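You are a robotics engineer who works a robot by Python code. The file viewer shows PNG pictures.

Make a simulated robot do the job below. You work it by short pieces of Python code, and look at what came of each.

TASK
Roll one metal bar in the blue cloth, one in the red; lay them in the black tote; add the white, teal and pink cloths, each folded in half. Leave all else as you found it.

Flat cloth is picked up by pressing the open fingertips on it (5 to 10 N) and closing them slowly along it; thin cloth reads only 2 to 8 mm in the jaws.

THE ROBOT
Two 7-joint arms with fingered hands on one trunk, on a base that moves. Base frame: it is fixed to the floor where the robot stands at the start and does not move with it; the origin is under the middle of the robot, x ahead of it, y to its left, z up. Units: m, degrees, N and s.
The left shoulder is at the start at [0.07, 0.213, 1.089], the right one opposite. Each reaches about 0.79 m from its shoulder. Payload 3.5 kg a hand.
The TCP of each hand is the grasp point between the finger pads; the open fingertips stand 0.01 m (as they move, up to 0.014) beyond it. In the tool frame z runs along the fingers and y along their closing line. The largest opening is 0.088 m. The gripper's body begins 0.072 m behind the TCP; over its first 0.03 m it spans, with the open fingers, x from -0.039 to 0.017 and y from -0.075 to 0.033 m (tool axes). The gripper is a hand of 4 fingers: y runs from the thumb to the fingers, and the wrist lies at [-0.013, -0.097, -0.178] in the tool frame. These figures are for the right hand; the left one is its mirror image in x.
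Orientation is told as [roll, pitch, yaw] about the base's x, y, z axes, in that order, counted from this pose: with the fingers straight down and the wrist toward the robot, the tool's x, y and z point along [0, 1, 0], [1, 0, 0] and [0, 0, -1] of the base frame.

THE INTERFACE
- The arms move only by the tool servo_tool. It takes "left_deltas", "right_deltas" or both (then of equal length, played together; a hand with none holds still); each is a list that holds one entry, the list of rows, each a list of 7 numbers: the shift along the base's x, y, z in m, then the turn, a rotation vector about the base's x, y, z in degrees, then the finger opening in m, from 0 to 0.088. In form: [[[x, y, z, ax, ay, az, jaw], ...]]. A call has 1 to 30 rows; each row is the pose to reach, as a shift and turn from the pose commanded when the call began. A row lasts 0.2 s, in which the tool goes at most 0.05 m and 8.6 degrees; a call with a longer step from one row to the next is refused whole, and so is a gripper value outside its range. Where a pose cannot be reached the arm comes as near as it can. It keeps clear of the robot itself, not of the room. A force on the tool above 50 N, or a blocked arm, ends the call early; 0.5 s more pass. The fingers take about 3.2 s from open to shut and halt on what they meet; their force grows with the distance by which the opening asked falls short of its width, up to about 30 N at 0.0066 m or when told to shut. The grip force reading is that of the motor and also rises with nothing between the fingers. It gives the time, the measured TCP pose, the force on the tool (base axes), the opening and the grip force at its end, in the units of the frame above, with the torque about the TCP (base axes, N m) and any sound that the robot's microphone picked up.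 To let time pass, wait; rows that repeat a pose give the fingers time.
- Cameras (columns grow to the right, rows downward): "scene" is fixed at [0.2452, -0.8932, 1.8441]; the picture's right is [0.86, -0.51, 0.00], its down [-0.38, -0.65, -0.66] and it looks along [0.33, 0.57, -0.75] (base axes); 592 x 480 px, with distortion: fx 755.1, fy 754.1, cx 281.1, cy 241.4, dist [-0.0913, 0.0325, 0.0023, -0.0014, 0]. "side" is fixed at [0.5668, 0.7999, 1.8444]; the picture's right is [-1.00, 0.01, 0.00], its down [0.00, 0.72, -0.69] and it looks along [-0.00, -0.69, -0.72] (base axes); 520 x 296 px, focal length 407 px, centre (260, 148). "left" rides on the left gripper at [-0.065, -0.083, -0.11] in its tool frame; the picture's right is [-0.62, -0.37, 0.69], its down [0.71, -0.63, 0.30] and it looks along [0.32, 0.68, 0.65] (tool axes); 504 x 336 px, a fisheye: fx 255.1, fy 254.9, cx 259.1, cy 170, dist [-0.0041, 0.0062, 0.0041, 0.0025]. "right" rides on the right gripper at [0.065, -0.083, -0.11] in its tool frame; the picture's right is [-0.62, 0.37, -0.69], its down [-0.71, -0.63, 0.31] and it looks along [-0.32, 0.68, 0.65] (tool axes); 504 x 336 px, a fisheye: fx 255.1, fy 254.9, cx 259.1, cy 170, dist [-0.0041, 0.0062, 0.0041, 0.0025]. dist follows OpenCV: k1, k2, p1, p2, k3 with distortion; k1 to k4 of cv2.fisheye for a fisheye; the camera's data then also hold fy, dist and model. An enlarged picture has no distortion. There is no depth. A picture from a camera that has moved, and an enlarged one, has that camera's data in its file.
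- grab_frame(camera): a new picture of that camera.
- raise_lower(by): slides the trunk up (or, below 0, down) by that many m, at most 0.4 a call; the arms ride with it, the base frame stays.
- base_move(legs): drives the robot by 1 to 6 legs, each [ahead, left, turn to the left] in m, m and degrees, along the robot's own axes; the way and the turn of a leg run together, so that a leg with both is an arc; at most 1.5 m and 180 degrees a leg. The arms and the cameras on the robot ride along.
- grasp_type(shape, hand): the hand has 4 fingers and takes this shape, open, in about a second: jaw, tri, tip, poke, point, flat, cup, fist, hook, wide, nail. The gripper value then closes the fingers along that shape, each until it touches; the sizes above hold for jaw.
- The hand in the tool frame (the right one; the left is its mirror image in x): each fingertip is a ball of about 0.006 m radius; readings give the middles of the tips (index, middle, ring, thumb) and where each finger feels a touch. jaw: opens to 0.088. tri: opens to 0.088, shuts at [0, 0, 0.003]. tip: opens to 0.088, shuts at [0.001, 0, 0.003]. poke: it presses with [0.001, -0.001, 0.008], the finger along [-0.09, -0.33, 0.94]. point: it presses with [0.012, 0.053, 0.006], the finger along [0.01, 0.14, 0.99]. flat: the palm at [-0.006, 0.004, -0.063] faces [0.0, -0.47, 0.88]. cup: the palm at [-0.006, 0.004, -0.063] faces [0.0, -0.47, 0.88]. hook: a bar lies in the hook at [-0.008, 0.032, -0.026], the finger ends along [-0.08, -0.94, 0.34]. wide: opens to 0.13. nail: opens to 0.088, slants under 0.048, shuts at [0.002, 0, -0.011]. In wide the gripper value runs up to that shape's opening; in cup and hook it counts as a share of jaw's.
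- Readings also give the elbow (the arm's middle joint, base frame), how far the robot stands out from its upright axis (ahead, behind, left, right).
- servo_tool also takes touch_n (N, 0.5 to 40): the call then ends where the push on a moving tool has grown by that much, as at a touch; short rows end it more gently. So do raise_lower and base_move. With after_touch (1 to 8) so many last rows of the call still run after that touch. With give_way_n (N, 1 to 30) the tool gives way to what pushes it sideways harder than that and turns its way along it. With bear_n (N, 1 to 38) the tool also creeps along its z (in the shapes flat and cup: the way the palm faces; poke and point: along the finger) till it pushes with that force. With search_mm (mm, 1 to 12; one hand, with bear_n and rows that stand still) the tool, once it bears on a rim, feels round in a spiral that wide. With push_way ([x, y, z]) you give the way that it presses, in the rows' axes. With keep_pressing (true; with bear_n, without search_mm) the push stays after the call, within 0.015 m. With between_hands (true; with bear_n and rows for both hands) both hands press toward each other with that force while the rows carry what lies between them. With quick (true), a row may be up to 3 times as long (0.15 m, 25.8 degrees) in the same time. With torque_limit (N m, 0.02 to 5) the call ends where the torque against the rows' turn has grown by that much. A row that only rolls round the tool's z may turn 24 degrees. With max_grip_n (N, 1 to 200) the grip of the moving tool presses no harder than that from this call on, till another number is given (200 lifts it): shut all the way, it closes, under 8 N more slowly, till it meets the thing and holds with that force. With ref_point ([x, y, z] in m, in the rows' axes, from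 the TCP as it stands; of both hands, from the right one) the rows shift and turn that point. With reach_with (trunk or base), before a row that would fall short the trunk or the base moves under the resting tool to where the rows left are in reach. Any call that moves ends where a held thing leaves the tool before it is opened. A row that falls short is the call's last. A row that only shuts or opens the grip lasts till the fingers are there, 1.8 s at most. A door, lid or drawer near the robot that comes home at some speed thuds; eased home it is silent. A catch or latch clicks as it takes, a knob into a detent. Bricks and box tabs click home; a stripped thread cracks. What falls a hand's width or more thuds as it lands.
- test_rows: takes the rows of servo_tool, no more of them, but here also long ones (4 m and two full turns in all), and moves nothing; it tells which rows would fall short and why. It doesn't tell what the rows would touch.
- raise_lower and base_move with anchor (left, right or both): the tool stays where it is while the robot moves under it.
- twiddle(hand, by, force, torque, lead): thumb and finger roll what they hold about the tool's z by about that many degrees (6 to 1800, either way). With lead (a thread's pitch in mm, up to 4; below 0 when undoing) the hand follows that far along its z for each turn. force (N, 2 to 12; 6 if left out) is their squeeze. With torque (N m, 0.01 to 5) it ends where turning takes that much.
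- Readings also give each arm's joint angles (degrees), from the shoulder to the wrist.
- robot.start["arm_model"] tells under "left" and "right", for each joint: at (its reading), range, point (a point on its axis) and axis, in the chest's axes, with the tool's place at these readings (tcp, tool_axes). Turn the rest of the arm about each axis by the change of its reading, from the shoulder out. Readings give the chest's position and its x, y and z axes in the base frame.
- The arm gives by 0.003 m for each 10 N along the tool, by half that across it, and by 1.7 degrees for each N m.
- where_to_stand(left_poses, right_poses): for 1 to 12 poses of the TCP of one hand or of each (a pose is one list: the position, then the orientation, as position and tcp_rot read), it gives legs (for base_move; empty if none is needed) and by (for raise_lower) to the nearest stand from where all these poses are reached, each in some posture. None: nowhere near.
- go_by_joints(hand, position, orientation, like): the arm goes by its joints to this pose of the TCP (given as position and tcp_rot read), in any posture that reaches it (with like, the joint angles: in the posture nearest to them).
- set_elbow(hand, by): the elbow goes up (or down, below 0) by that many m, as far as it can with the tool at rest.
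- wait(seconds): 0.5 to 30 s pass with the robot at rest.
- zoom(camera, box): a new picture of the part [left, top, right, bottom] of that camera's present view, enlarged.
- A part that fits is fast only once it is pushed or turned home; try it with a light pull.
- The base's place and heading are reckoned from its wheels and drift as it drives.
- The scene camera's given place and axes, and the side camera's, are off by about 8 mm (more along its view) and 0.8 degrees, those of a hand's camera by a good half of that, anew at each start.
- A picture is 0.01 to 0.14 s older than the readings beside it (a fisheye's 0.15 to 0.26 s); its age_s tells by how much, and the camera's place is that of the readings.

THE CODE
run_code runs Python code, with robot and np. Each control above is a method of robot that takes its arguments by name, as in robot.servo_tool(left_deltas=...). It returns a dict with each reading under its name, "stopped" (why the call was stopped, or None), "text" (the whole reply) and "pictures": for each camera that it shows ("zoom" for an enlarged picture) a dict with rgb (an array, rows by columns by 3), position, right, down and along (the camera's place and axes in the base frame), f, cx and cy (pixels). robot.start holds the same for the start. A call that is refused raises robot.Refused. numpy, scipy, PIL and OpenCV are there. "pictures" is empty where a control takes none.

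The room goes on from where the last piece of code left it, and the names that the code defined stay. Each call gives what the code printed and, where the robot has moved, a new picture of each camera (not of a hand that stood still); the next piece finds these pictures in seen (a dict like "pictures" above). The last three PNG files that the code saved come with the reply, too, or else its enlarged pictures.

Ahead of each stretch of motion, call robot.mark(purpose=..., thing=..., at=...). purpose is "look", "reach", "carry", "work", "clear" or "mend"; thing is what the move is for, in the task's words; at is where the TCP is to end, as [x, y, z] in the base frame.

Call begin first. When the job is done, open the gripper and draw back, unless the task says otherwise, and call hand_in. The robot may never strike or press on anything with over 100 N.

Request:
begin()

```text
The code runs in /workdir/runs/start0.
time: 0.0
left_position: [0.5585, 0.0621, 1.0434]
left_tcp_rot: [0.5, 0.3, 0.0]
left_contact_force: [0.0, 0.0, 0.0]
left_moment: [0.0, 0.0, 0.0]
left_grip_width: 0.0876
left_finger_force: 0.1
left_shape: jaw
left_fingertips: [[-0.0049, 0.0493, 0.0021], [0.0089, 0.0502, 0.0023], [0.0227, 0.0497, 0.0001], [0.0002, -0.05, 0.001]]
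left_joint angles: [149.8, 3.3, 38.7, 94.2, 39.5, -19.7, -1.1]
left_elbow: [0.2379, 0.2119, 1.333]
right_position: [0.3789, -0.3738, 1.0119]
right_tcp_rot: [0.3, 0.4, 0.4]
right_contact_force: [0.0, 0.0, 0.0]
right_moment: [0.0, 0.0, 0.0]
right_grip_width: 0.0876
right_finger_force: 0.1
right_shape: jaw
right_fingertips: [[0.0047, 0.0489, 0.0017], [-0.0091, 0.0506, 0.0034], [-0.0226, 0.0499, 0.0001], [0.0, -0.0501, 0.0006]]
right_joint angles: [150.0, -11.5, -73.7, 130.4, -67.1, -10.3, -27.9]
right_elbow: [0.224, -0.1812, 1.3402]
trunk travel left (down, up): [-0.652, 0.188]
robot x, y, heading: [-0.0016, -0.0004, 0.0]
stands out: [0.62, 0.26, 0.28, 0.44]
chest position: [0.0031, -0.0008, 1.0889]
chest axes: [[1.0, 0.0, -0.0027], [0.0, 1.0, 0.0007], [0.0027, -0.0007, 1.0]]
at 0 s; pictures: scene, right, left, side
```

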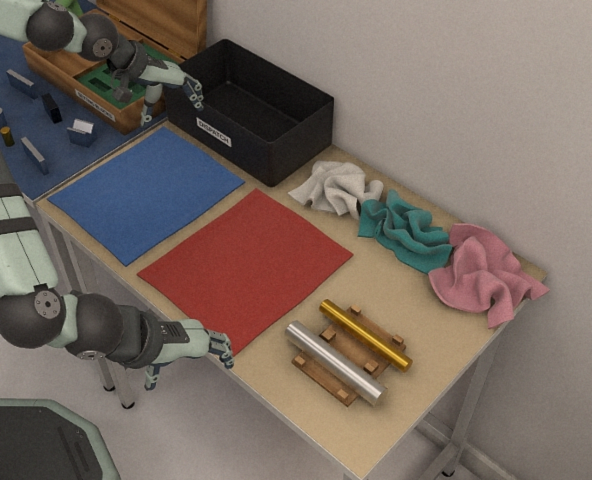

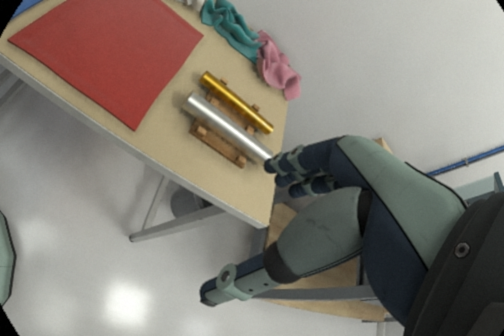

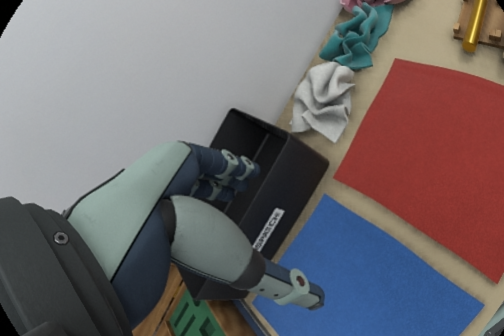

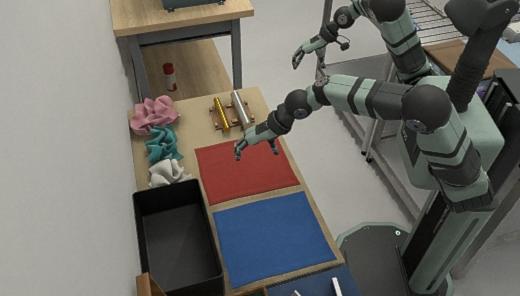

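```python
import numpy as np, cv2
from PIL import Image
print(robot.start.keys())
for k,v in robot.start['pictures'].items():
    print(k,{a:(b if a!='rgb' else b.shape) for a,b in v.items()})
print(robot.start['arm_model'])
z=robot.zoom(camera='scene',box=[270,130,570,350])
print(z['text'])
z2=robot.zoom(camera='scene',box=[260,270,440,420])
z3=robot.zoom(camera='scene',box=[20,20,370,380])
```

```text
dict_keys(['stopped', 'text', 'time', 'left_position', 'left_tcp_rot', 'left_contact_force', 'left_moment', 'left_grip_width', 'left_finger_force', 'left_shape', 'left_fingertips', 'left_joint angles', 'left_elbow', 'right_position', 'right_tcp_rot', 'right_contact_force', 'right_moment', 'right_grip_width', 'right_finger_force', 'right_shape', 'right_fingertips', 'right_joint angles', 'right_elbow', 'trunk travel left (down, up)', 'robot x, y, heading', 'stands out', 'chest position', 'chest axes', 'pictures', 'arm_model'])
scene {'position': array([ 0.2452, -0.8932,  1.8441]), 'right': array([ 0.8626, -0.506 ,  0.    ]), 'down': array([-0.3807, -0.6489, -0.6588]), 'along': array([ 0.3333,  0.5682, -0.7524]), 'f': 755.1, 'cx': 281.1, 'cy': 241.4, 'fy': 754.1, 'dist': array([-0.0913,  0.0325,  0.0023, -0.0014,  0.    ]), 'model': 'radial', 'age_s': 0.087, 'rgb': (480, 592, 3)}
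right {'position': array([ 0.2968, -0.3089,  1.124 ]), 'right': array([ 0.3771, -0.6204,  0.6877]), 'down': array([-0.6261, -0.7179, -0.3043]), 'along': array([ 0.6824, -0.3157, -0.6591]), 'f': 255.1, 'cx': 259.1, 'cy': 170.0, 'fy': 254.9, 'dist': array([-0.0041,  0.0062,  0.0041,  0.0025]), 'model': 'fisheye', 'age_s': 0.195, 'rgb': (336, 504, 3)}
left {'position': array([ 0.4763, -0.0048,  1.1534]), 'right': array([-0.3721, -0.6141, -0.696 ]), 'down': array([-0.6314,  0.7171, -0.2951]), 'along': array([ 0.6804,  0.3296, -0.6546]), 'f': 255.1, 'cx': 259.1, 'cy': 170.0, 'fy': 254.9, 'dist': array([-0.0041,  0.0062,  0.0041,  0.0025]), 'model': 'fisheye', 'age_s': 0.233, 'rgb': (336, 504, 3)}
side {'position': array([0.5668, 0.7999, 1.8444]), 'right': array([-1.    ,  0.0054,  0.    ]), 'down': array([ 0.0039,  0.723 , -0.6909]), 'along': array([-0.0037, -0.6909, -0.723 ]), 'f': 406.6, 'cx': 260.0, 'cy': 148.0, 'age_s': 0.094, 'rgb': (296, 520, 3)}
{'left': {'at': [149.78, 3.3, 38.73, 94.23, 39.45, -19.66, -1.14], 'range': [[-66.0, 170.0], [-23.0, 147.0], [-147.0, 147.0], [2.0, 144.0], [-84.0, 84.0], [-115.0, 115.0], [-172.0, 172.0]], 'point': [[0.067, 0.1461, 0.0002], [0.067, 0.2136, 0.0002], [0.1113, 0.2188, 0.0767], [0.2347, 0.2127, 0.2448], [0.3956, 0.074, 0.1754], [0.456, 0.0748, 0.1357], [0.4891, 0.0751, 0.0917]], 'axis': [[0.0, -1.0, 0.0007], [-0.8655, 0.0003, 0.5009], [-0.5001, -0.0581, -0.864], [0.519, 0.7786, -0.3528], [0.5498, 0.0119, 0.8352], [0.0152, -0.9999, 0.0042], [-0.6015, -0.0058, 0.7988]], 'slides': [False, False, False, False, False, False, False], 'tcp': [0.5528, 0.0635, -0.0423], 'tool_axes': [[0.0007, 1.0, 0.0077], [1.0, -0.0007, -0.0004], [-0.0004, 0.0077, -1.0]]}, 'right': {'at': [150.03, -11.47, -73.67, 130.42, -67.1, -10.34, -27.86], 'range': [[-66.0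, 170.0], [-23.0, 147.0], [-147.0, 147.0], [2.0, 144.0], [-84.0, 84.0], [-115.0, 115.0], [-172.0, 172.0]], 'point': [[0.067, -0.1447, 0.0004], [0.067, -0.2122, 0.0005], [0.1102, -0.1945, 0.0758], [0.2207, -0.1805, 0.2521], [0.2249, -0.3811, 0.1536], [0.2768, -0.3865, 0.1036], [0.3099, -0.3861, 0.0597]], 'axis': [[0.0, -1.0, 0.0007], [0.8676, -0.0003, -0.4973], [0.4873, 0.1994, 0.8501], [0.8048, 0.2752, -0.5259], [-0.5907, 0.458, -0.6643], [-0.3667, -0.8857, -0.2846], [0.6011, 0.0079, -0.7991]], 'slides': [False, False, False, False, False, False, False], 'tcp': [0.3735, -0.3725, -0.0742], 'tool_axes': [[-0.0076, 1.0, 0.0042], [1.0, 0.0076, -0.0008], [-0.0009, 0.0042, -1.0]]}}
1.94 times; it has an f, cx and cy of its own
at 0 s; pictures: 002_zoom.png, 003_zoom.png, 004_zoom.png
```

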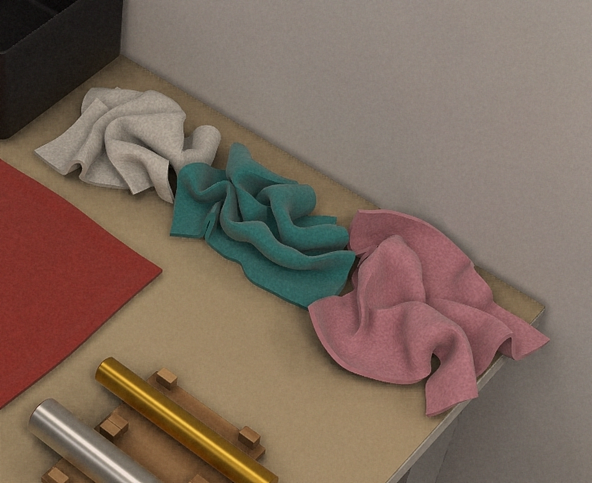

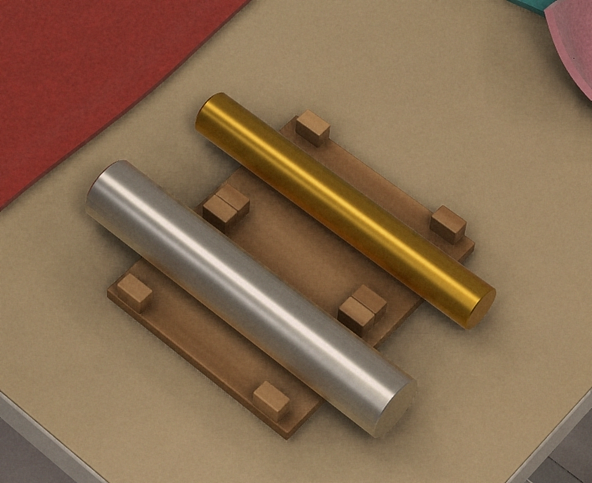

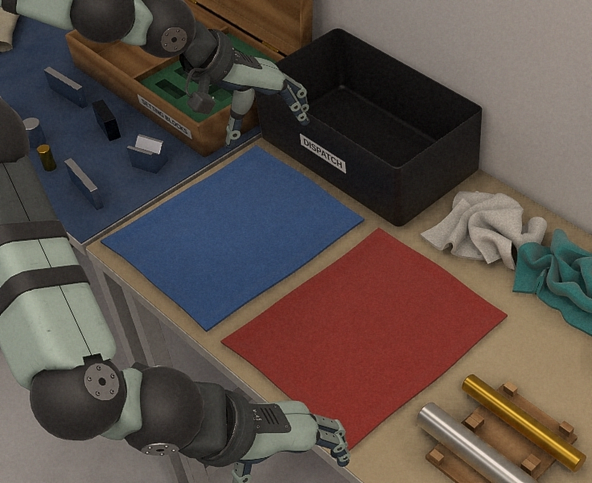

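```python
P0=robot.start['pictures']
def ray(c,u,v):
    f=c['f']; fy=c.get('fy',f)
    K=np.array([[f,0,c['cx']],[0,fy,c['cy']],[0,0,1.]])
    p=np.array([[[float(u),float(v)]]])
    m=c.get('model')
    if m=='fisheye': q=cv2.fisheye.undistortPoints(p,K,np.array(c['dist'],float))[0,0]
    elif m=='radial': q=cv2.undistortPoints(p,K,np.array(c['dist'],float))[0,0]
    else: q=np.array([(u-c['cx'])/f,(v-c['cy'])/fy])
    d=q[0]*np.array(c['right'])+q[1]*np.array(c['down'])+np.array(c['along'])
    return np.array(c['position'],float),d/np.linalg.norm(d)
def onz(c,u,v,z):
    o,d=ray(c,u,v); return o+d*(z-o[2])/d[2]
def tri(*obs):
    A=np.zeros((3,3));b=np.zeros(3);rs=[]
    for c,u,v in obs:
        o,d=ray(c,u,v);M=np.eye(3)-np.outer(d,d);A+=M;b+=M@o;rs.append((o,M))
    p=np.linalg.solve(A,b)
    return p.round(4),[round(float(np.linalg.norm(M@(p-o))),4) for o,M in rs]
def proj(c,P):
    P=np.atleast_2d(np.array(P,float))-np.array(c['position'])
    X=np.stack([P@np.array(c['right']),P@np.array(c['down']),P@np.array(c['along'])],1)
    f=c['f']; fy=c.get('fy',f)
    K=np.array([[f,0,c['cx']],[0,fy,c['cy']],[0,0,1.]]); m=c.get('model')
    if m=='fisheye':
        r=np.hypot(X[:,0],X[:,1]);th=np.arctan2(r,X[:,2]);k=c['dist']
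        td=th*(1+k[0]*th**2+k[1]*th**4+k[2]*th**6+k[3]*th**8)
        s=td/np.maximum(r,1e-9)
        return np.stack([f*X[:,0]*s+c['cx'],fy*X[:,1]*s+c['cy']],1)
    if m=='radial':
        return cv2.projectPoints(X.reshape(-1,1,3),np.zeros(3),np.zeros(3),K,np.array(c['dist'],float))[0].reshape(-1,2)
    return np.stack([f*X[:,0]/X[:,2]+c['cx'],fy*X[:,1]/X[:,2]+c['cy']],1)
def save(a,n,s=1):
    im=Image.fromarray(np.asarray(a).astype(np.uint8))
    if s!=1: im=im.resize((int(im.width*s),int(im.height*s)),Image.BICUBIC)
    im.save(n)
Za=z['pictures']['zoom'];Zb=z2['pictures']['zoom'];Zc=z3['pictures']['zoom']
S1=robot.zoom(camera='side',box=[110,130,370,296])['pictures']['zoom']
S2=robot.zoom(camera='side',box=[115,75,295,200])['pictures']['zoom']
print({a:(b if a!='rgb' else b.shape) for a,b in S1.items()})
save(S1['rgb'],'a.png',2);save(S2['rgb'],'b.png',2);save(P0['scene']['rgb'],'c.png',2)
```

```text
{'position': array([0.5668, 0.7999, 1.8444]), 'right': array([-1.    ,  0.0054,  0.    ]), 'down': array([ 0.0039,  0.723 , -0.6909]), 'along': array([-0.0037, -0.6909, -0.723 ]), 'f': 725.1, 'cx': 295.7, 'cy': 32.1, 'age_s': 0.094, 'rgb': (296, 520, 3)}
at 0 s; pictures: a.png, b.png, c.png
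```

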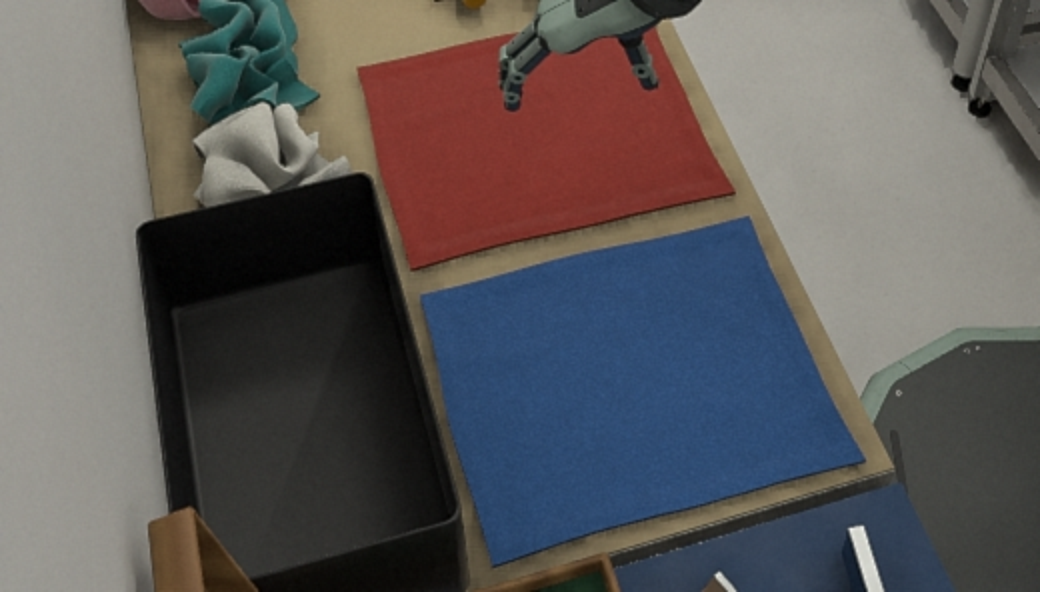

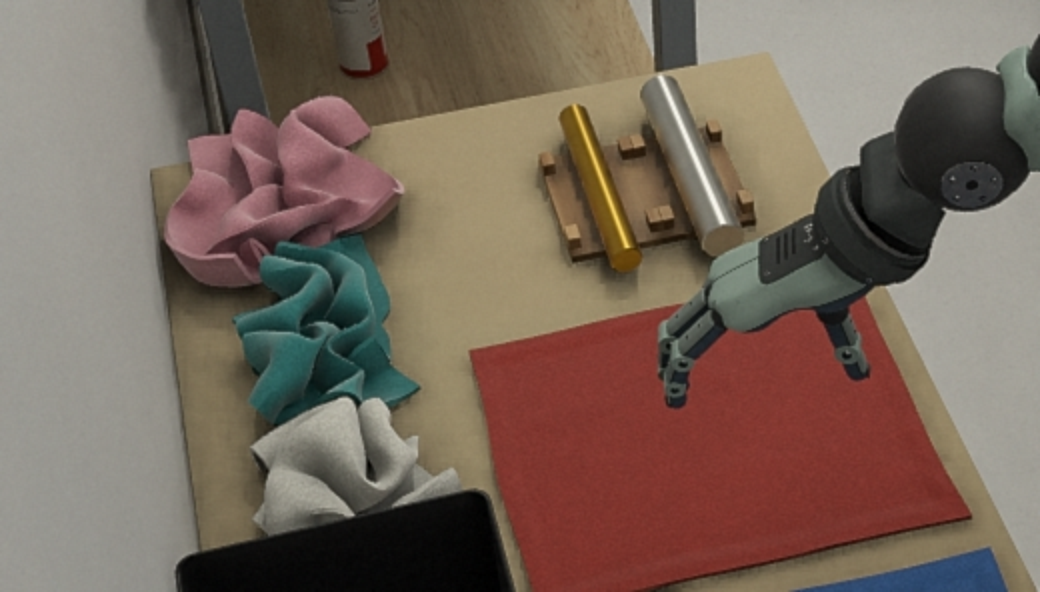

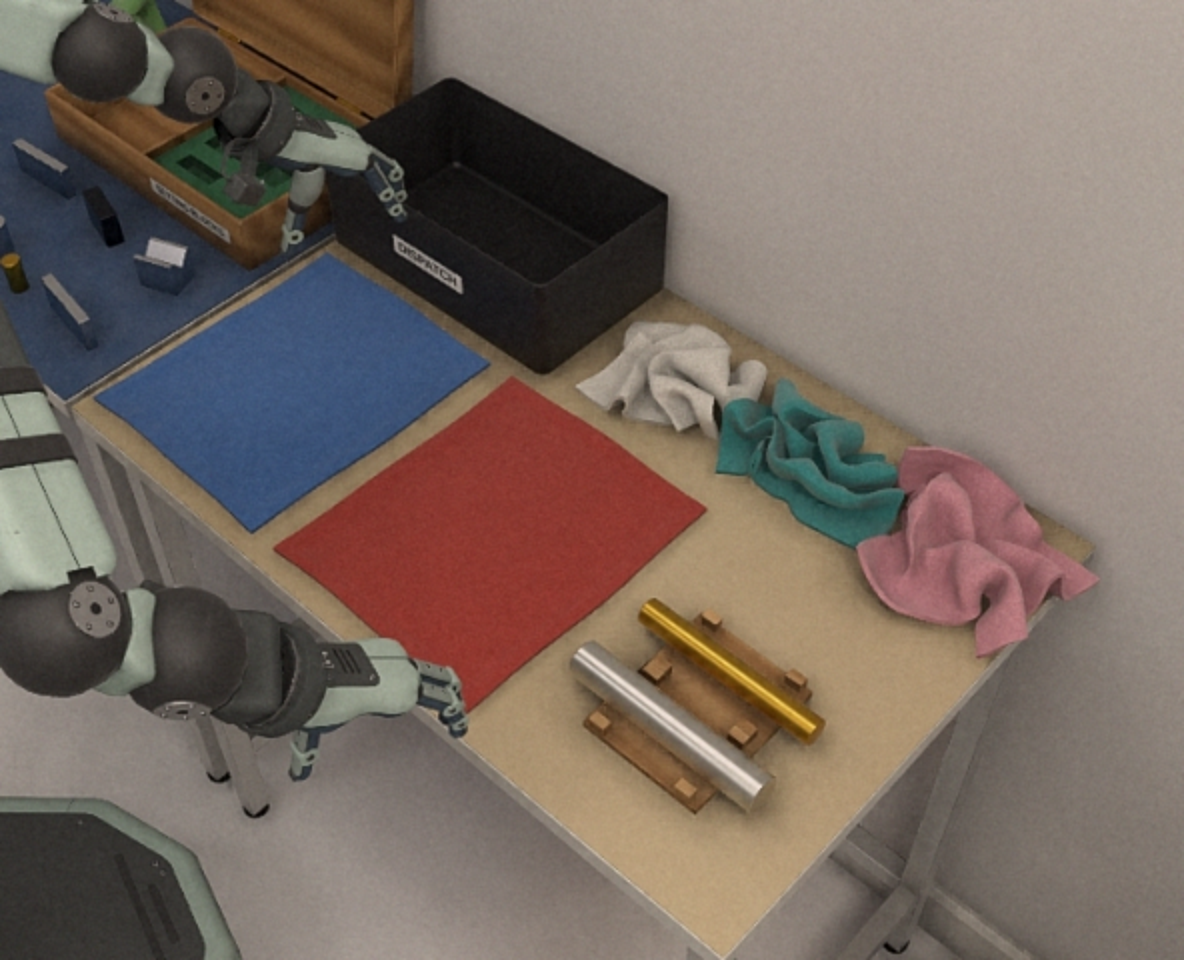

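```python
sc=P0['scene'];sd=P0['side'];L0=P0['left'];R0=P0['right']
pts={
'red far-left':[(sc,513/2,377/2),(S1,412/2,268/2),(L0,334,178)],
'red far-right':[(sc,706/2,510/2),(S1,358/2,68/2),(L0,395,58),(R0,204,36)],
'red near-left':[(sc,275/2,548/2),(S1,735/2,193/2),(L0,497,283),(R0,8,40)],
'red near-right':[(sc,468/2,711/2),(R0,134,130)],
'blue far-left':[(sc,328/2,254/2),(S1,493/2,565/2),(L0,253,302)],
'blue far-right':[(sc,489/2,364/2),(S1,421/2,296/2),(L0,325,194)],
'blue near-left':[(sc,95/2,398/2),(S1,864/2,461/2)],
'blue near-right':[(sc,253/2,530/2),(S1,750/2,216/2),(L0,484,302)],
'table near-right':[(sc,722/2,957/2),(S2,768/2,52/2),(R0,268,224)],
'table far-right':[(sc,1094/2,545/2),(S2,151/2,170/2)],
'table near-left':[(sc,72/2,405/2),(S1,893/2,470/2)],
'tote near-right top':[(sc,541/2,285/2),(S1,368/2,174/2)],
'tote far-right top':[(sc,667/2,196/2),(S1,139/2,227/2)],
'tote far-left top':[(sc,450/2,78/2)],
'steel left end':[(sc,583/2,657/2),(S2,721/2,238/2)],
'steel right end':[(Zb,396,413),(S2,659/2,88/2)],
'brass left end':[(Zb,212,113),(S2,625/2,260/2)],
'brass right end':[(Zb,481,309),(S2,573/2,113/2)],
}
for k,o in pts.items():
    if len(o)>1: print(k,tri(*o))
    if len(o)>2: print('    2cam',tri(*o[:2]))
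```

```text
red far-left (array([0.7228, 0.0521, 0.7904]), [0.0181, 0.0087, 0.0214])
    2cam (array([0.7291, 0.0422, 0.7956]), [0.0083, 0.0083])
red far-right (array([ 0.7944, -0.1858,  0.7902]), [0.0155, 0.0129, 0.0167, 0.0108])
    2cam (array([ 0.7987, -0.1982,  0.7985]), [0.005, 0.005])
red near-left (array([ 0.4295, -0.028 ,  0.8   ]), [0.0232, 0.0047, 0.0149, 0.0111])
    2cam (array([ 0.4398, -0.0382,  0.7973]), [0.0099, 0.0099])
red near-right (array([ 0.5271, -0.2514,  0.7475]), [0.0042, 0.0042])
blue far-left (array([0.6402, 0.3192, 0.795 ]), [0.0218, 0.0023, 0.0205])
    2cam (array([0.6494, 0.3128, 0.7902]), [0.011, 0.011])
blue far-right (array([0.712 , 0.0815, 0.7908]), [0.0177, 0.008, 0.021])
    2cam (array([0.7186, 0.0714, 0.7944]), [0.0078, 0.0078])
blue near-left (array([0.3596, 0.2313, 0.7939]), [0.0124, 0.0124])
blue near-right (array([ 0.4237, -0.0028,  0.8026]), [0.0192, 0.0047, 0.016])
    2cam (array([ 0.4295, -0.0101,  0.7992]), [0.0109, 0.0109])
table near-right (array([ 0.5728, -0.5541,  0.7913]), [0.0063, 0.0078, 0.0102])
    2cam (array([ 0.5734, -0.5575,  0.7993]), [0.0031, 0.0031])
table far-right (array([ 1.0827, -0.4081,  0.7954]), [0.0026, 0.0026])
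table near-left (array([0.3371, 0.2376, 0.7906]), [0.0125, 0.0125])
tote near-right top (array([0.7559, 0.0303, 0.9122]), [0.008, 0.008])
tote far-right top (array([0.9329, 0.0838, 0.9107]), [0.0058, 0.0058])
steel left end (array([ 0.6115, -0.2938,  0.8232]), [0.0047, 0.0047])
steel right end (array([ 0.6645, -0.476 ,  0.8247]), [0.0027, 0.0027])
brass left end (array([ 0.6856, -0.2775,  0.816 ]), [0.0049, 0.0049])
brass right end (array([ 0.7355, -0.4486,  0.8209]), [0.0031, 0.0031])
at 0 s; pictures: none, as the robot has not moved
```

```python
from scipy.spatial.transform import Rotation as Rot
R_home=np.array([[0,1,0],[1,0,0],[0,0,-1.]]).T
def Rtool(rpy): return Rot.from_euler('xyz',rpy,degrees=True).as_matrix()@R_home
def tips(st,h):
    return np.array(st[h+'_position'])+np.array(st[h+'_fingertips'])@Rtool(st[h+'_tcp_rot']).T
st=robot.start
def Z(cam,box): return robot.zoom(camera=cam,box=[int(b) for b in box])['pictures']['zoom']
def mark(c,P,s=2,col=(255,255,0),im=None):
    if im is None: im=cv2.resize(np.ascontiguousarray(c['rgb']),None,fx=s,fy=s,interpolation=cv2.INTER_CUBIC)
    for u,v in proj(c,P):
        if abs(u)<5000 and abs(v)<5000: cv2.drawMarker(im,(int(round((u+.5)*s-.5)),int(round((v+.5)*s-.5))),col,cv2.MARKER_CROSS,9,1)
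    return im
T=np.vstack([tips(st,'left'),tips(st,'right')])
A=Z('scene',[120,55,230,145]);B=Z('scene',[135,310,245,400]);C=Z('side',[205,25,345,170])
save(mark(A,T),'a.png');save(mark(B,T),'b.png')
C1=Z('side',[215,120,303,170]);C2=Z('side',[270,30,358,80])
save(np.vstack([mark(C1,T),mark(C2,T)]),'c.png')
print(T.round(4))
```

```text
[[ 0.6078  0.0572  1.041 ]
 [ 0.6087  0.071   1.0409]
 [ 0.6082  0.0848  1.0432]
 [ 0.5085  0.0623  1.0427]
 [ 0.4278 -0.3687  1.0099]
 [ 0.4295 -0.3825  1.0081]
 [ 0.429  -0.3961  1.0113]
 [ 0.3288 -0.3741  1.0116]]
at 0 s; pictures: a.png, b.png, c.png
```

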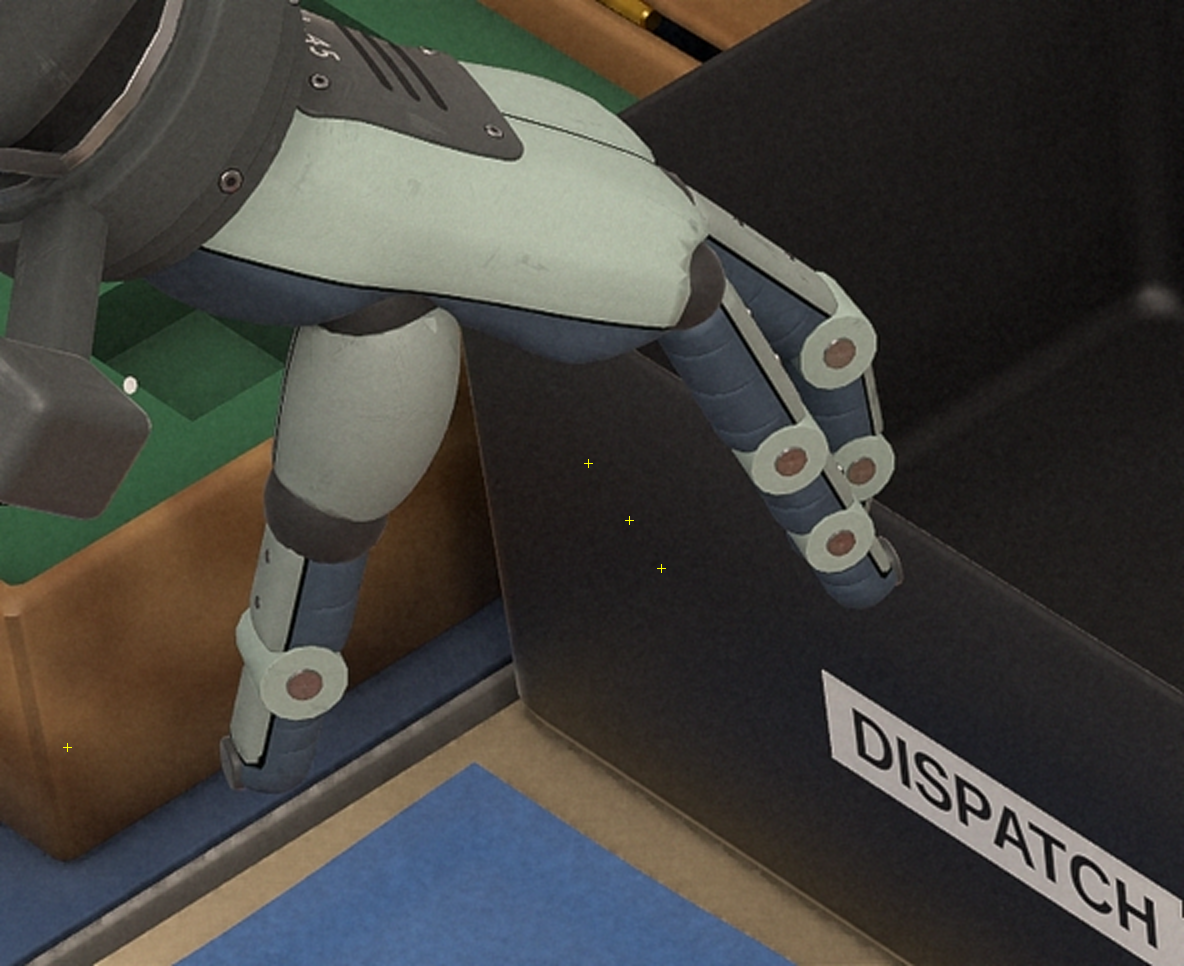

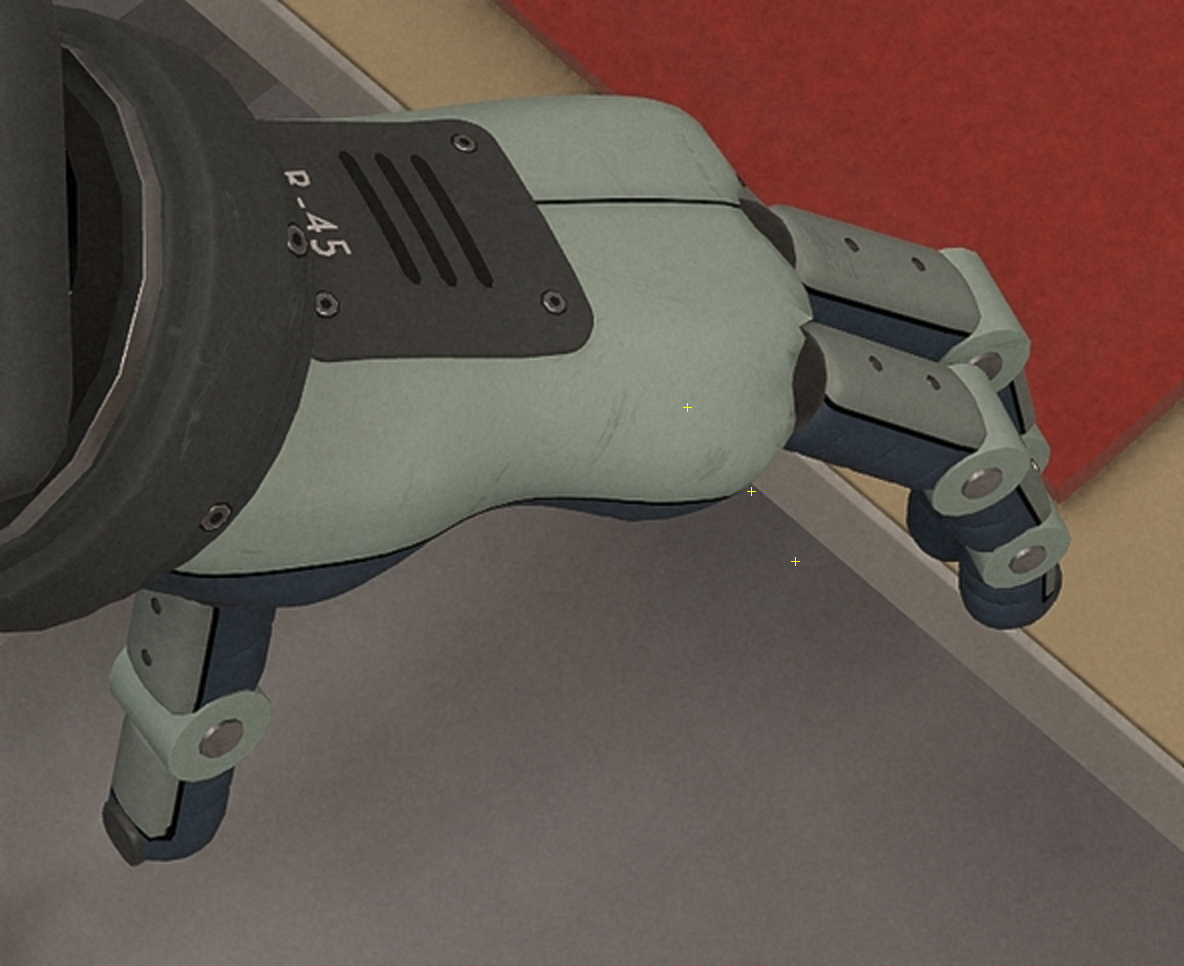

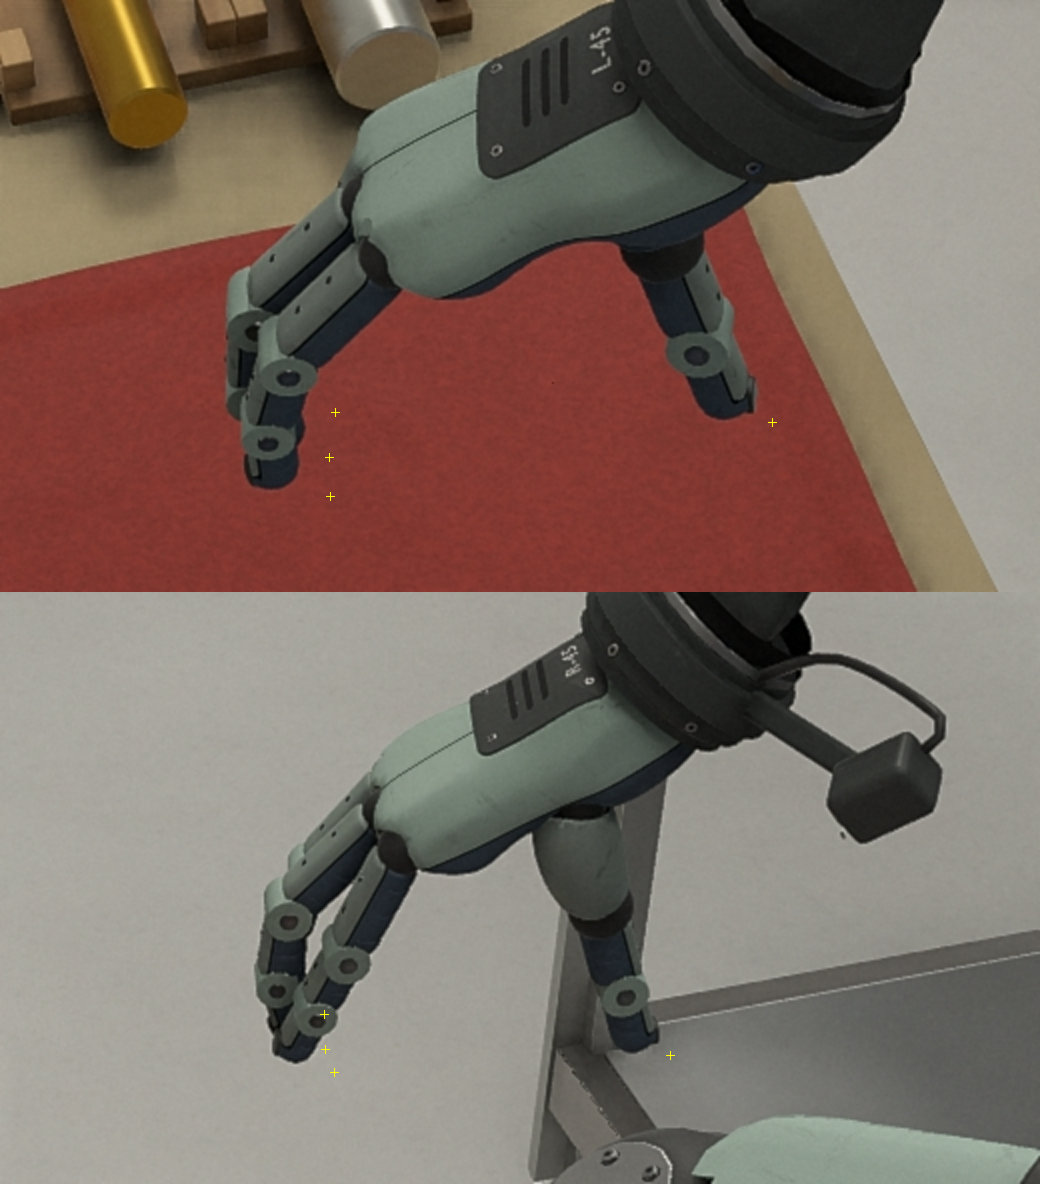

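```python
def maskcol(rgb,col):
    a=cv2.GaussianBlur(rgb,(3,3),0).astype(float)+1;r,g,b=a[...,0],a[...,1],a[...,2]
    if col=='red': return (r>1.9*g)&(r>1.9*b)&(r>40)
    if col=='blue': return (b>1.5*r)&(b>1.2*g)&(b>50)
names={id(sc):'scene',id(S1):'side',id(S2):'side',id(L0):'left',id(R0):'right'}
obs=[];tiles=[]
for k,o in pts.items():
    col=k.split()[0]
    if col not in('red','blue'): continue
    for c,u,v in o:
        cn=names[id(c)]; base=P0[cn]
        oo,d=ray(c,u,v); ub,vb=proj(base,oo+d)[0]
        H,W=base['rgb'].shape[:2]; w=W/12;h=H/12
        x0=min(max(ub-w,0),W-2*w);y0=min(max(vb-h,0),H-2*h)
        zc=Z(cn,[x0,y0,x0+2*w,y0+2*h])
        uz,vz=proj(zc,oo+d)[0]
        cen={'red':[0.61,-0.11,0.795],'blue':[0.54,0.155,0.795]}[col]
        pc=onz(c,u,v,0.795); q=proj(zc,pc+0.05*(np.array(cen)-pc))[0]; dd=np.array([uz,vz])-q; dd/=np.linalg.norm(dd)
        m=maskcol(zc['rgb'],col); ys,xs=np.nonzero(m); s=(np.hypot(xs-uz,ys-vz)<30); xs,ys=xs[s],ys[s]
        if len(xs)==0: print('none',k,cn); continue
        sc_=xs*dd[0]+ys*dd[1]; i=sc_>sc_.max()-1; cu,cv_=xs[i].mean(),ys[i].mean()
        obs.append((k,cn,zc,cu,cv_))
        im=cv2.copyMakeBorder(np.ascontiguousarray(zc['rgb']),60,60,60,60,0)[int(cv_):int(cv_)+120,int(cu):int(cu)+120].copy()
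        im=cv2.resize(im,(180,180)); cv2.drawMarker(im,(90,90),(255,255,0),cv2.MARKER_CROSS,9,1); cv2.putText(im,k+' '+cn,(2,12),0,0.4,(255,255,255))
        tiles.append(im)
while len(tiles)%6: tiles.append(np.zeros((180,180,3),np.uint8))
save(np.vstack([np.hstack(tiles[i:i+6]) for i in range(0,len(tiles),6)]),'a.png')
```

```text
at 0 s; pictures: a.png
```

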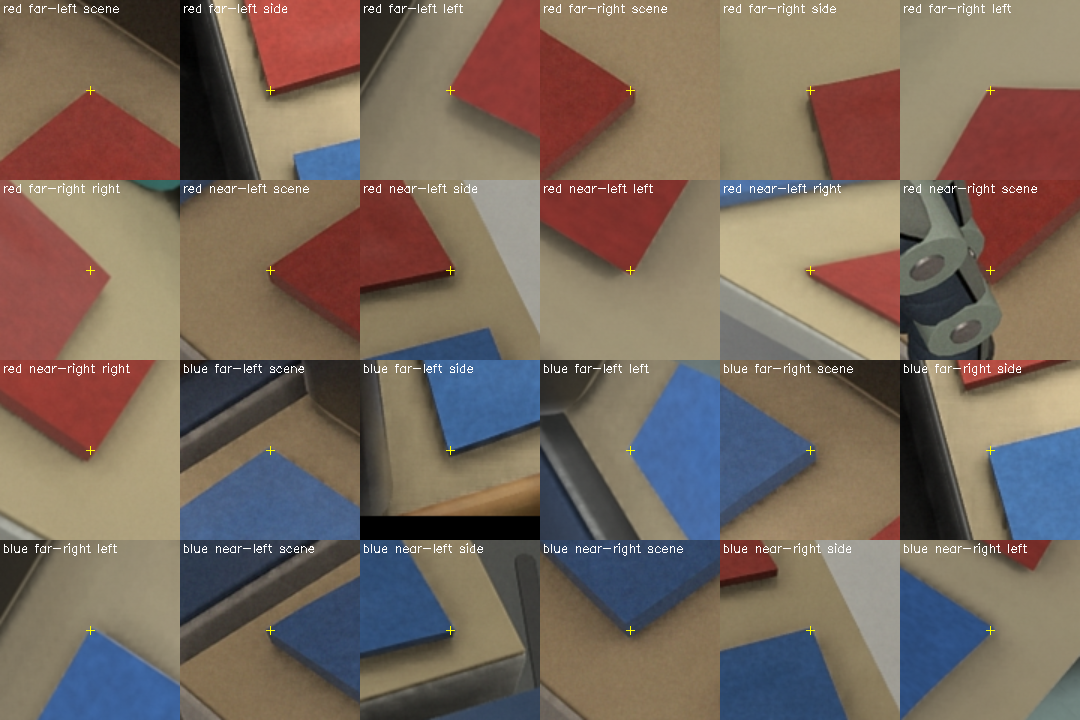

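```python
from scipy.optimize import least_squares
ob=[]
for k,cn,zc,u,v in obs:
    if k=='red near-right' and cn=='scene': continue
    if k=='red far-right' and cn=='right': u+=13;v+=4.5
    if k=='red near-right' and cn=='right': v-=2
    if k=='blue near-right' and cn=='scene': v-=4
    if k=='red far-right' and cn=='scene': u+=2
    ob.append((k,cn,zc,u,v,1.5))
h2=lambda U:(U+.5)/2-.5
for k in ['table near-right','table far-right','table near-left']:
    for c,u,v in pts[k]:
        ob.append((k,names[id(c)],c,u,v,2.0 if c is not R0 else 2.5))
tipobs=[(T[0],'scene',A,h2(858),h2(575)),(T[3],'scene',A,h2(274),h2(758)),(T[6],'scene',B,h2(1002),h2(585)),(T[5],'scene',B,h2(948),h2(520)),(T[7],'scene',B,h2(178),h2(818)),
(T[2],'side',C1,h2(274),h2(464)),(T[3],'side',C1,h2(722),h2(395)),(T[4],'side',C2,h2(296),h2(450)),(T[7],'side',C2,h2(632),h2(438))]
def corr(c,x):
    R=Rot.from_rotvec(x[3:6]).as_matrix(); d=dict(c)
    d['position']=np.array(c['position'])+x[:3]
    for a in('right','down','along'): d[a]=R@np.array(c[a])
    return d
keys=sorted(set(o[0] for o in ob)); cams=['scene','side','left','right']
x0=np.concatenate([np.zeros(24),np.zeros(6),[0.79]]+[onz(*[o for o in ob if o[0]==k][0][2:5],0.79)[:2] for k in keys])
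def res(x):
    r=[]
    for i,cn in enumerate(cams):
        s=1 if i<2 else 0.6
        r+=list(x[6*i:6*i+3]/(0.008*s))+list(x[6*i+3:6*i+6]/np.radians(0.8*s))
    r+=list(x[24:30]/0.0025)
    for k,cn,c,u,v,s in ob:
        j=keys.index(k);P=np.r_[x[31+2*j:33+2*j],x[30]+(0 if k.startswith('table') else 0.004)]
        i=cams.index(cn); 
        if cn=='left': P=P-x[24:27]
        if cn=='right': P=P-x[27:30]
        r+=list((proj(corr(c,x[6*i:6*i+6]),P)[0]-[u,v])/s)
    for P,cn,c,u,v in tipobs:
        i=cams.index(cn); e=x[24:27] if P[1]>-0.1 else x[27:30]
        r+=list((proj(corr(c,x[6*i:6*i+6]),P+e)[0]-[u,v])/3)
    return np.array(r)
sol=least_squares(res,x0,x_scale=0.01);x=sol.x
print('cost',sol.cost,len(sol.fun))
for i,cn in enumerate(cams): print(cn,x[6*i:6*i+3].round(4),np.degrees(x[6*i+3:6*i+6]).round(2))
print('hand err',x[24:30].round(4),'table z',x[30])
cov=np.linalg.inv(sol.jac.T@sol.jac);print('sd z',np.sqrt(cov[30,30]))
print(np.round(sol.fun[30:],1))
PT={k:x[31+2*j:33+2*j] for j,k in enumerate(keys)}
for k in keys: print(k,PT[k].round(4))
CX={cn:x[6*i:6*i+6].copy() for i,cn in enumerate(cams)}
ZT=x[30]
d=PT['table near-left']-PT['table near-right'];TH=np.degrees(np.arctan2(-d[0],d[1]));print('angle',TH)
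d=PT['table far-right']-PT['table near-right'];print(np.degrees(np.arctan2(d[1],d[0])))
```

```text
cost 14.06328453266363 108
scene [-0.0072  0.0009  0.0031] [0.52 0.64 0.67]
side [-0.0031 -0.0009 -0.0035] [ 0.26  0.26 -0.25]
left [-0.0007 -0.0013  0.0065] [-0.78 -0.5  -0.15]
right [0.0004 0.0005 0.0017] [ 0.07 -0.1  -0.06]
hand err [ 0.0018  0.0012  0.0017 -0.0008 -0.0012 -0.0017] table z 0.7980853916349675
sd z 0.0022521063923219803
[-0.   0.4  0.4 -0.2 -0.5 -0.1 -0.5  0.6 -0.5  0.2 -0.6 -0.6 -0.1 -0.1
  0.7  0.3  0.5 -0.4 -0.3  0.7  0.1 -0.1 -0.   0.  -0.2 -0.2  0.1 -0.3
 -0.2 -0.2  0.6 -1.2  0.1  0.3  1.1  0.3  0.   0.5 -0.2  0.5 -0.5 -0.2
 -0.6  0.   0.4 -0.6  0.1 -0.5  0.1 -0.   0.2  0.7  0.1 -0.3  0.2 -0.1
 -0.1 -0.  -0.1 -0.   0.2  0.4 -0.3 -0.2 -0.1  0.6  1.6 -0.2 -1.4 -0.6
  0.3  0.3 -0.2 -0.6  0.1  0.4 -0.  -0.4]
blue far-left [0.6271 0.328 ]
blue far-right [0.6978 0.0878]
blue near-left [0.339  0.2448]
blue near-right [0.4102 0.0048]
red far-left [0.7081 0.06  ]
red far-right [ 0.7791 -0.1798]
red near-left [ 0.4201 -0.0232]
red near-right [ 0.4915 -0.2639]
table far-right [ 1.0594 -0.3889]
table near-left [0.3173 0.2507]
table near-right [ 0.5562 -0.5413]
angle 16.78556856857288
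16.84898089083225
at 0 s; pictures: none, as the robot has not moved
```

```python
TH=16.5
Rz=lambda a:Rot.from_euler('z',a,degrees=True).as_matrix()
RT=Rz(TH)
def toT(p): return np.array(p,float)@RT
def toB(p): return np.array(p,float)@RT.T
def cc(c,cn): return corr(c,CX[cn]) if cn in('scene','side') else c
def ZC(cn,box): return cc(Z(cn,box),cn)
def ortho(c,xr,yr,z,res=0.001,grid=0.05):
    xs=np.arange(xr[1],xr[0],-res);ys=np.arange(yr[1],yr[0],-res)
    Y,X=np.meshgrid(ys,xs);P=toB(np.stack([X.ravel(),Y.ravel(),np.full(X.size,z)],1))
    uv=proj(c,P).reshape(X.shape+(2,)).astype(np.float32)
    im=cv2.remap(np.ascontiguousarray(c['rgb']),uv[...,0],uv[...,1],cv2.INTER_CUBIC)
    if grid:
        for gx in np.arange(np.ceil(xr[0]/grid)*grid,xr[1],grid):
            r=int(round((xr[1]-gx)/res)); cv2.putText(im,'%.2f'%gx,(2,r+4),0,0.4,(255,255,0))
            for gy in np.arange(np.ceil(yr[0]/grid)*grid,yr[1],grid):
                cv2.drawMarker(im,(int(round((yr[1]-gy)/res)),r),(255,255,0),cv2.MARKER_CROSS,5,1)
        for gy in np.arange(np.ceil(yr[0]/grid)*grid,yr[1],grid):
            cv2.putText(im,'%.2f'%gy,(int(round((yr[1]-gy)/res))-16,12),0,0.4,(255,255,0))
    return im
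for k in keys: print(k,toT(np.r_[PT[k],0])[:2].round(4))
scC=cc(sc,'scene');sdC=cc(sd,'side')
save(ortho(scC,[0.33,0.97],[-0.75,0.25],ZT+0.002),'a.png')
Zb2=ZC('scene',[275,285,425,410]); Sb=ZC('side',[185,82,275,137])
save(Zb2['rgb'],'b.png',2); save(Sb['rgb'],'c.png',2)
```

```text
blue far-left [0.6944 0.1363]
blue far-right [ 0.694 -0.114]
blue near-left [0.3946 0.1385]
blue near-right [ 0.3947 -0.1119]
red far-left [ 0.696  -0.1436]
red far-right [ 0.696  -0.3936]
red near-left [ 0.3963 -0.1416]
red near-right [ 0.3963 -0.3926]
table far-right [ 0.9054 -0.6738]
table near-left [0.3755 0.1503]
table near-right [ 0.3796 -0.677 ]
at 0 s; pictures: a.png, b.png, c.png
```

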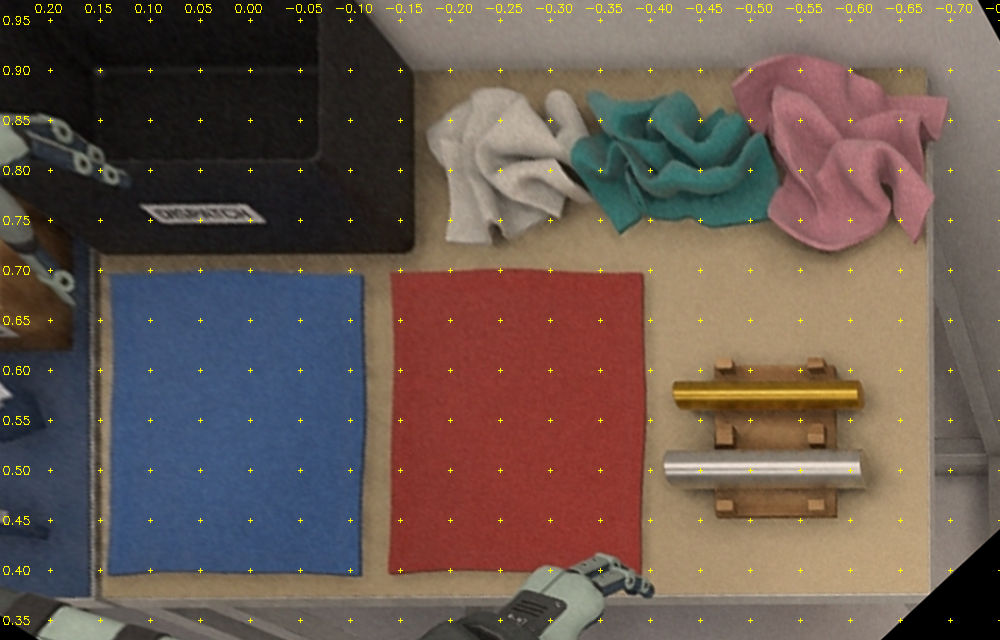

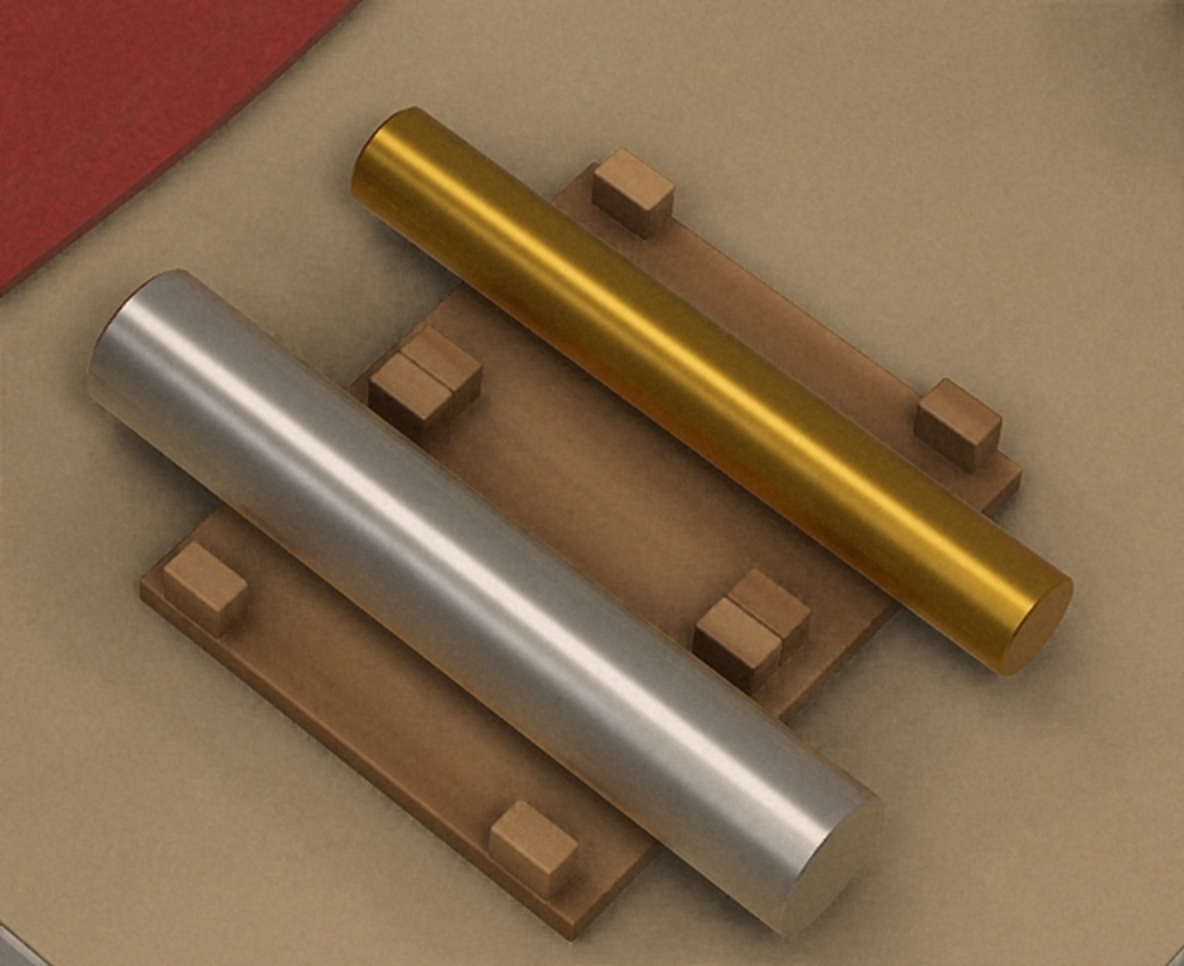

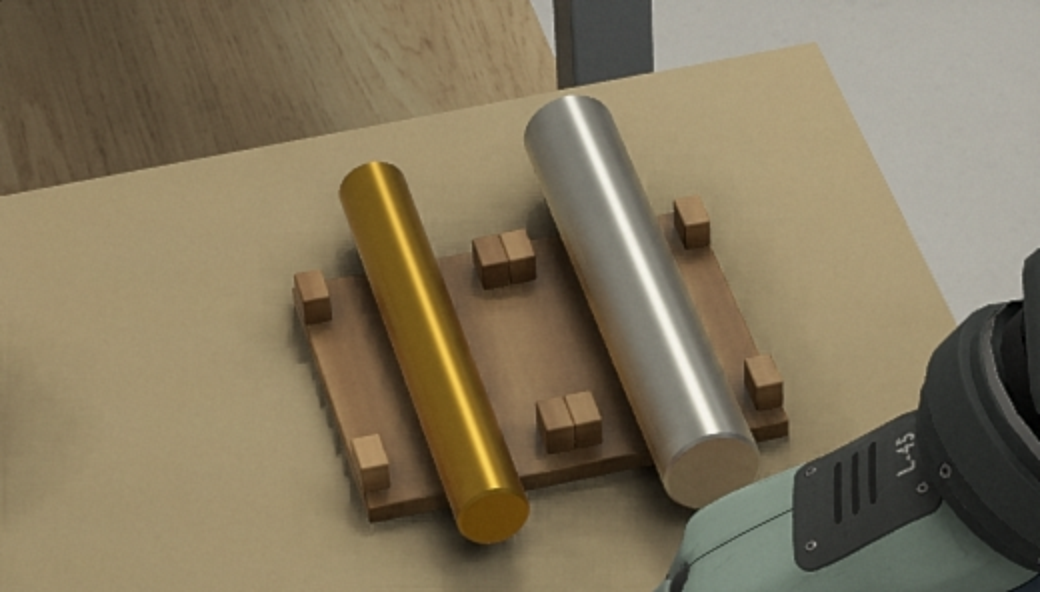

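```python
def triT(*o):
    p,e=tri(*[(c,h2(u),h2(v)) for c,u,v in o]); return toT(p).round(4),e
print('steel L',triT((Zb2,135,338),(Sb,711,471)));print('steel R',triT((Zb2,832,866),(Sb,568,133)))
print('brass L',triT((Zb2,388,156),(Sb,494,515)));print('brass R',triT((Zb2,1037,627),(Sb,372,189)))
print('board corner',triT((Zb2,570,921),(Sb,706,208)), 'peg',triT((Zb2,533,835),(Sb,692,212)))
for nm,w,p in[('steel',95,[0.49,-0.44,0.825]),('brass',70,[0.565,-0.44,0.82])]:
    D=(toB(p)-Sb['position'])@Sb['along']; print(nm,'dia',w/2/Sb['f']*D)
S1c=cc(S1,'side')
print('tote NR',triT((scC,541,285),(S1c,368,174)));print('tote FR',triT((scC,667,196),(S1c,139,227)))
print('tote FL',toT(onz(scC,h2(450),h2(78),0.918)),'NL',toT(onz(S1c,h2(458),h2(517),0.918)))
save(ortho(sdC,[0.0,1.0],[-0.75,0.3],0.918),'a.png')
save(ortho(scC,[-0.3,1.0],[-0.9,0.9],0.1,res=0.002,grid=0.1),'b.png')
save(ortho(sdC,[-0.3,1.0],[-0.9,0.9],0.1,res=0.002,grid=0.1),'c.png')
```

```text
steel L (array([ 0.4892, -0.4336,  0.8224]), [0.0012, 0.0012])
steel R (array([ 0.4908, -0.622 ,  0.8225]), [0.0004, 0.0004])
brass L (array([ 0.5642, -0.4388,  0.8182]), [0.0005, 0.0005])
brass R (array([ 0.5657, -0.6166,  0.8182]), [0.0005, 0.0005])
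board corner (array([ 0.4509, -0.5862,  0.8069]), [0.0017, 0.0017]) peg (array([ 0.4578, -0.5723,  0.8171]), [0.0004, 0.0004])
steel dia 0.03214759074734966
brass dia 0.023499979828982515
tote NR (array([ 0.7187, -0.1637,  0.9184]), [0.0005, 0.0005])
tote FR (array([ 0.9009, -0.1618,  0.9184]), [0.001, 0.001])
tote FL [0.8968471  0.14784466 0.918     ] NL [0.71726395 0.14823577 0.918     ]
at 0 s; pictures: a.png, b.png, c.png
```

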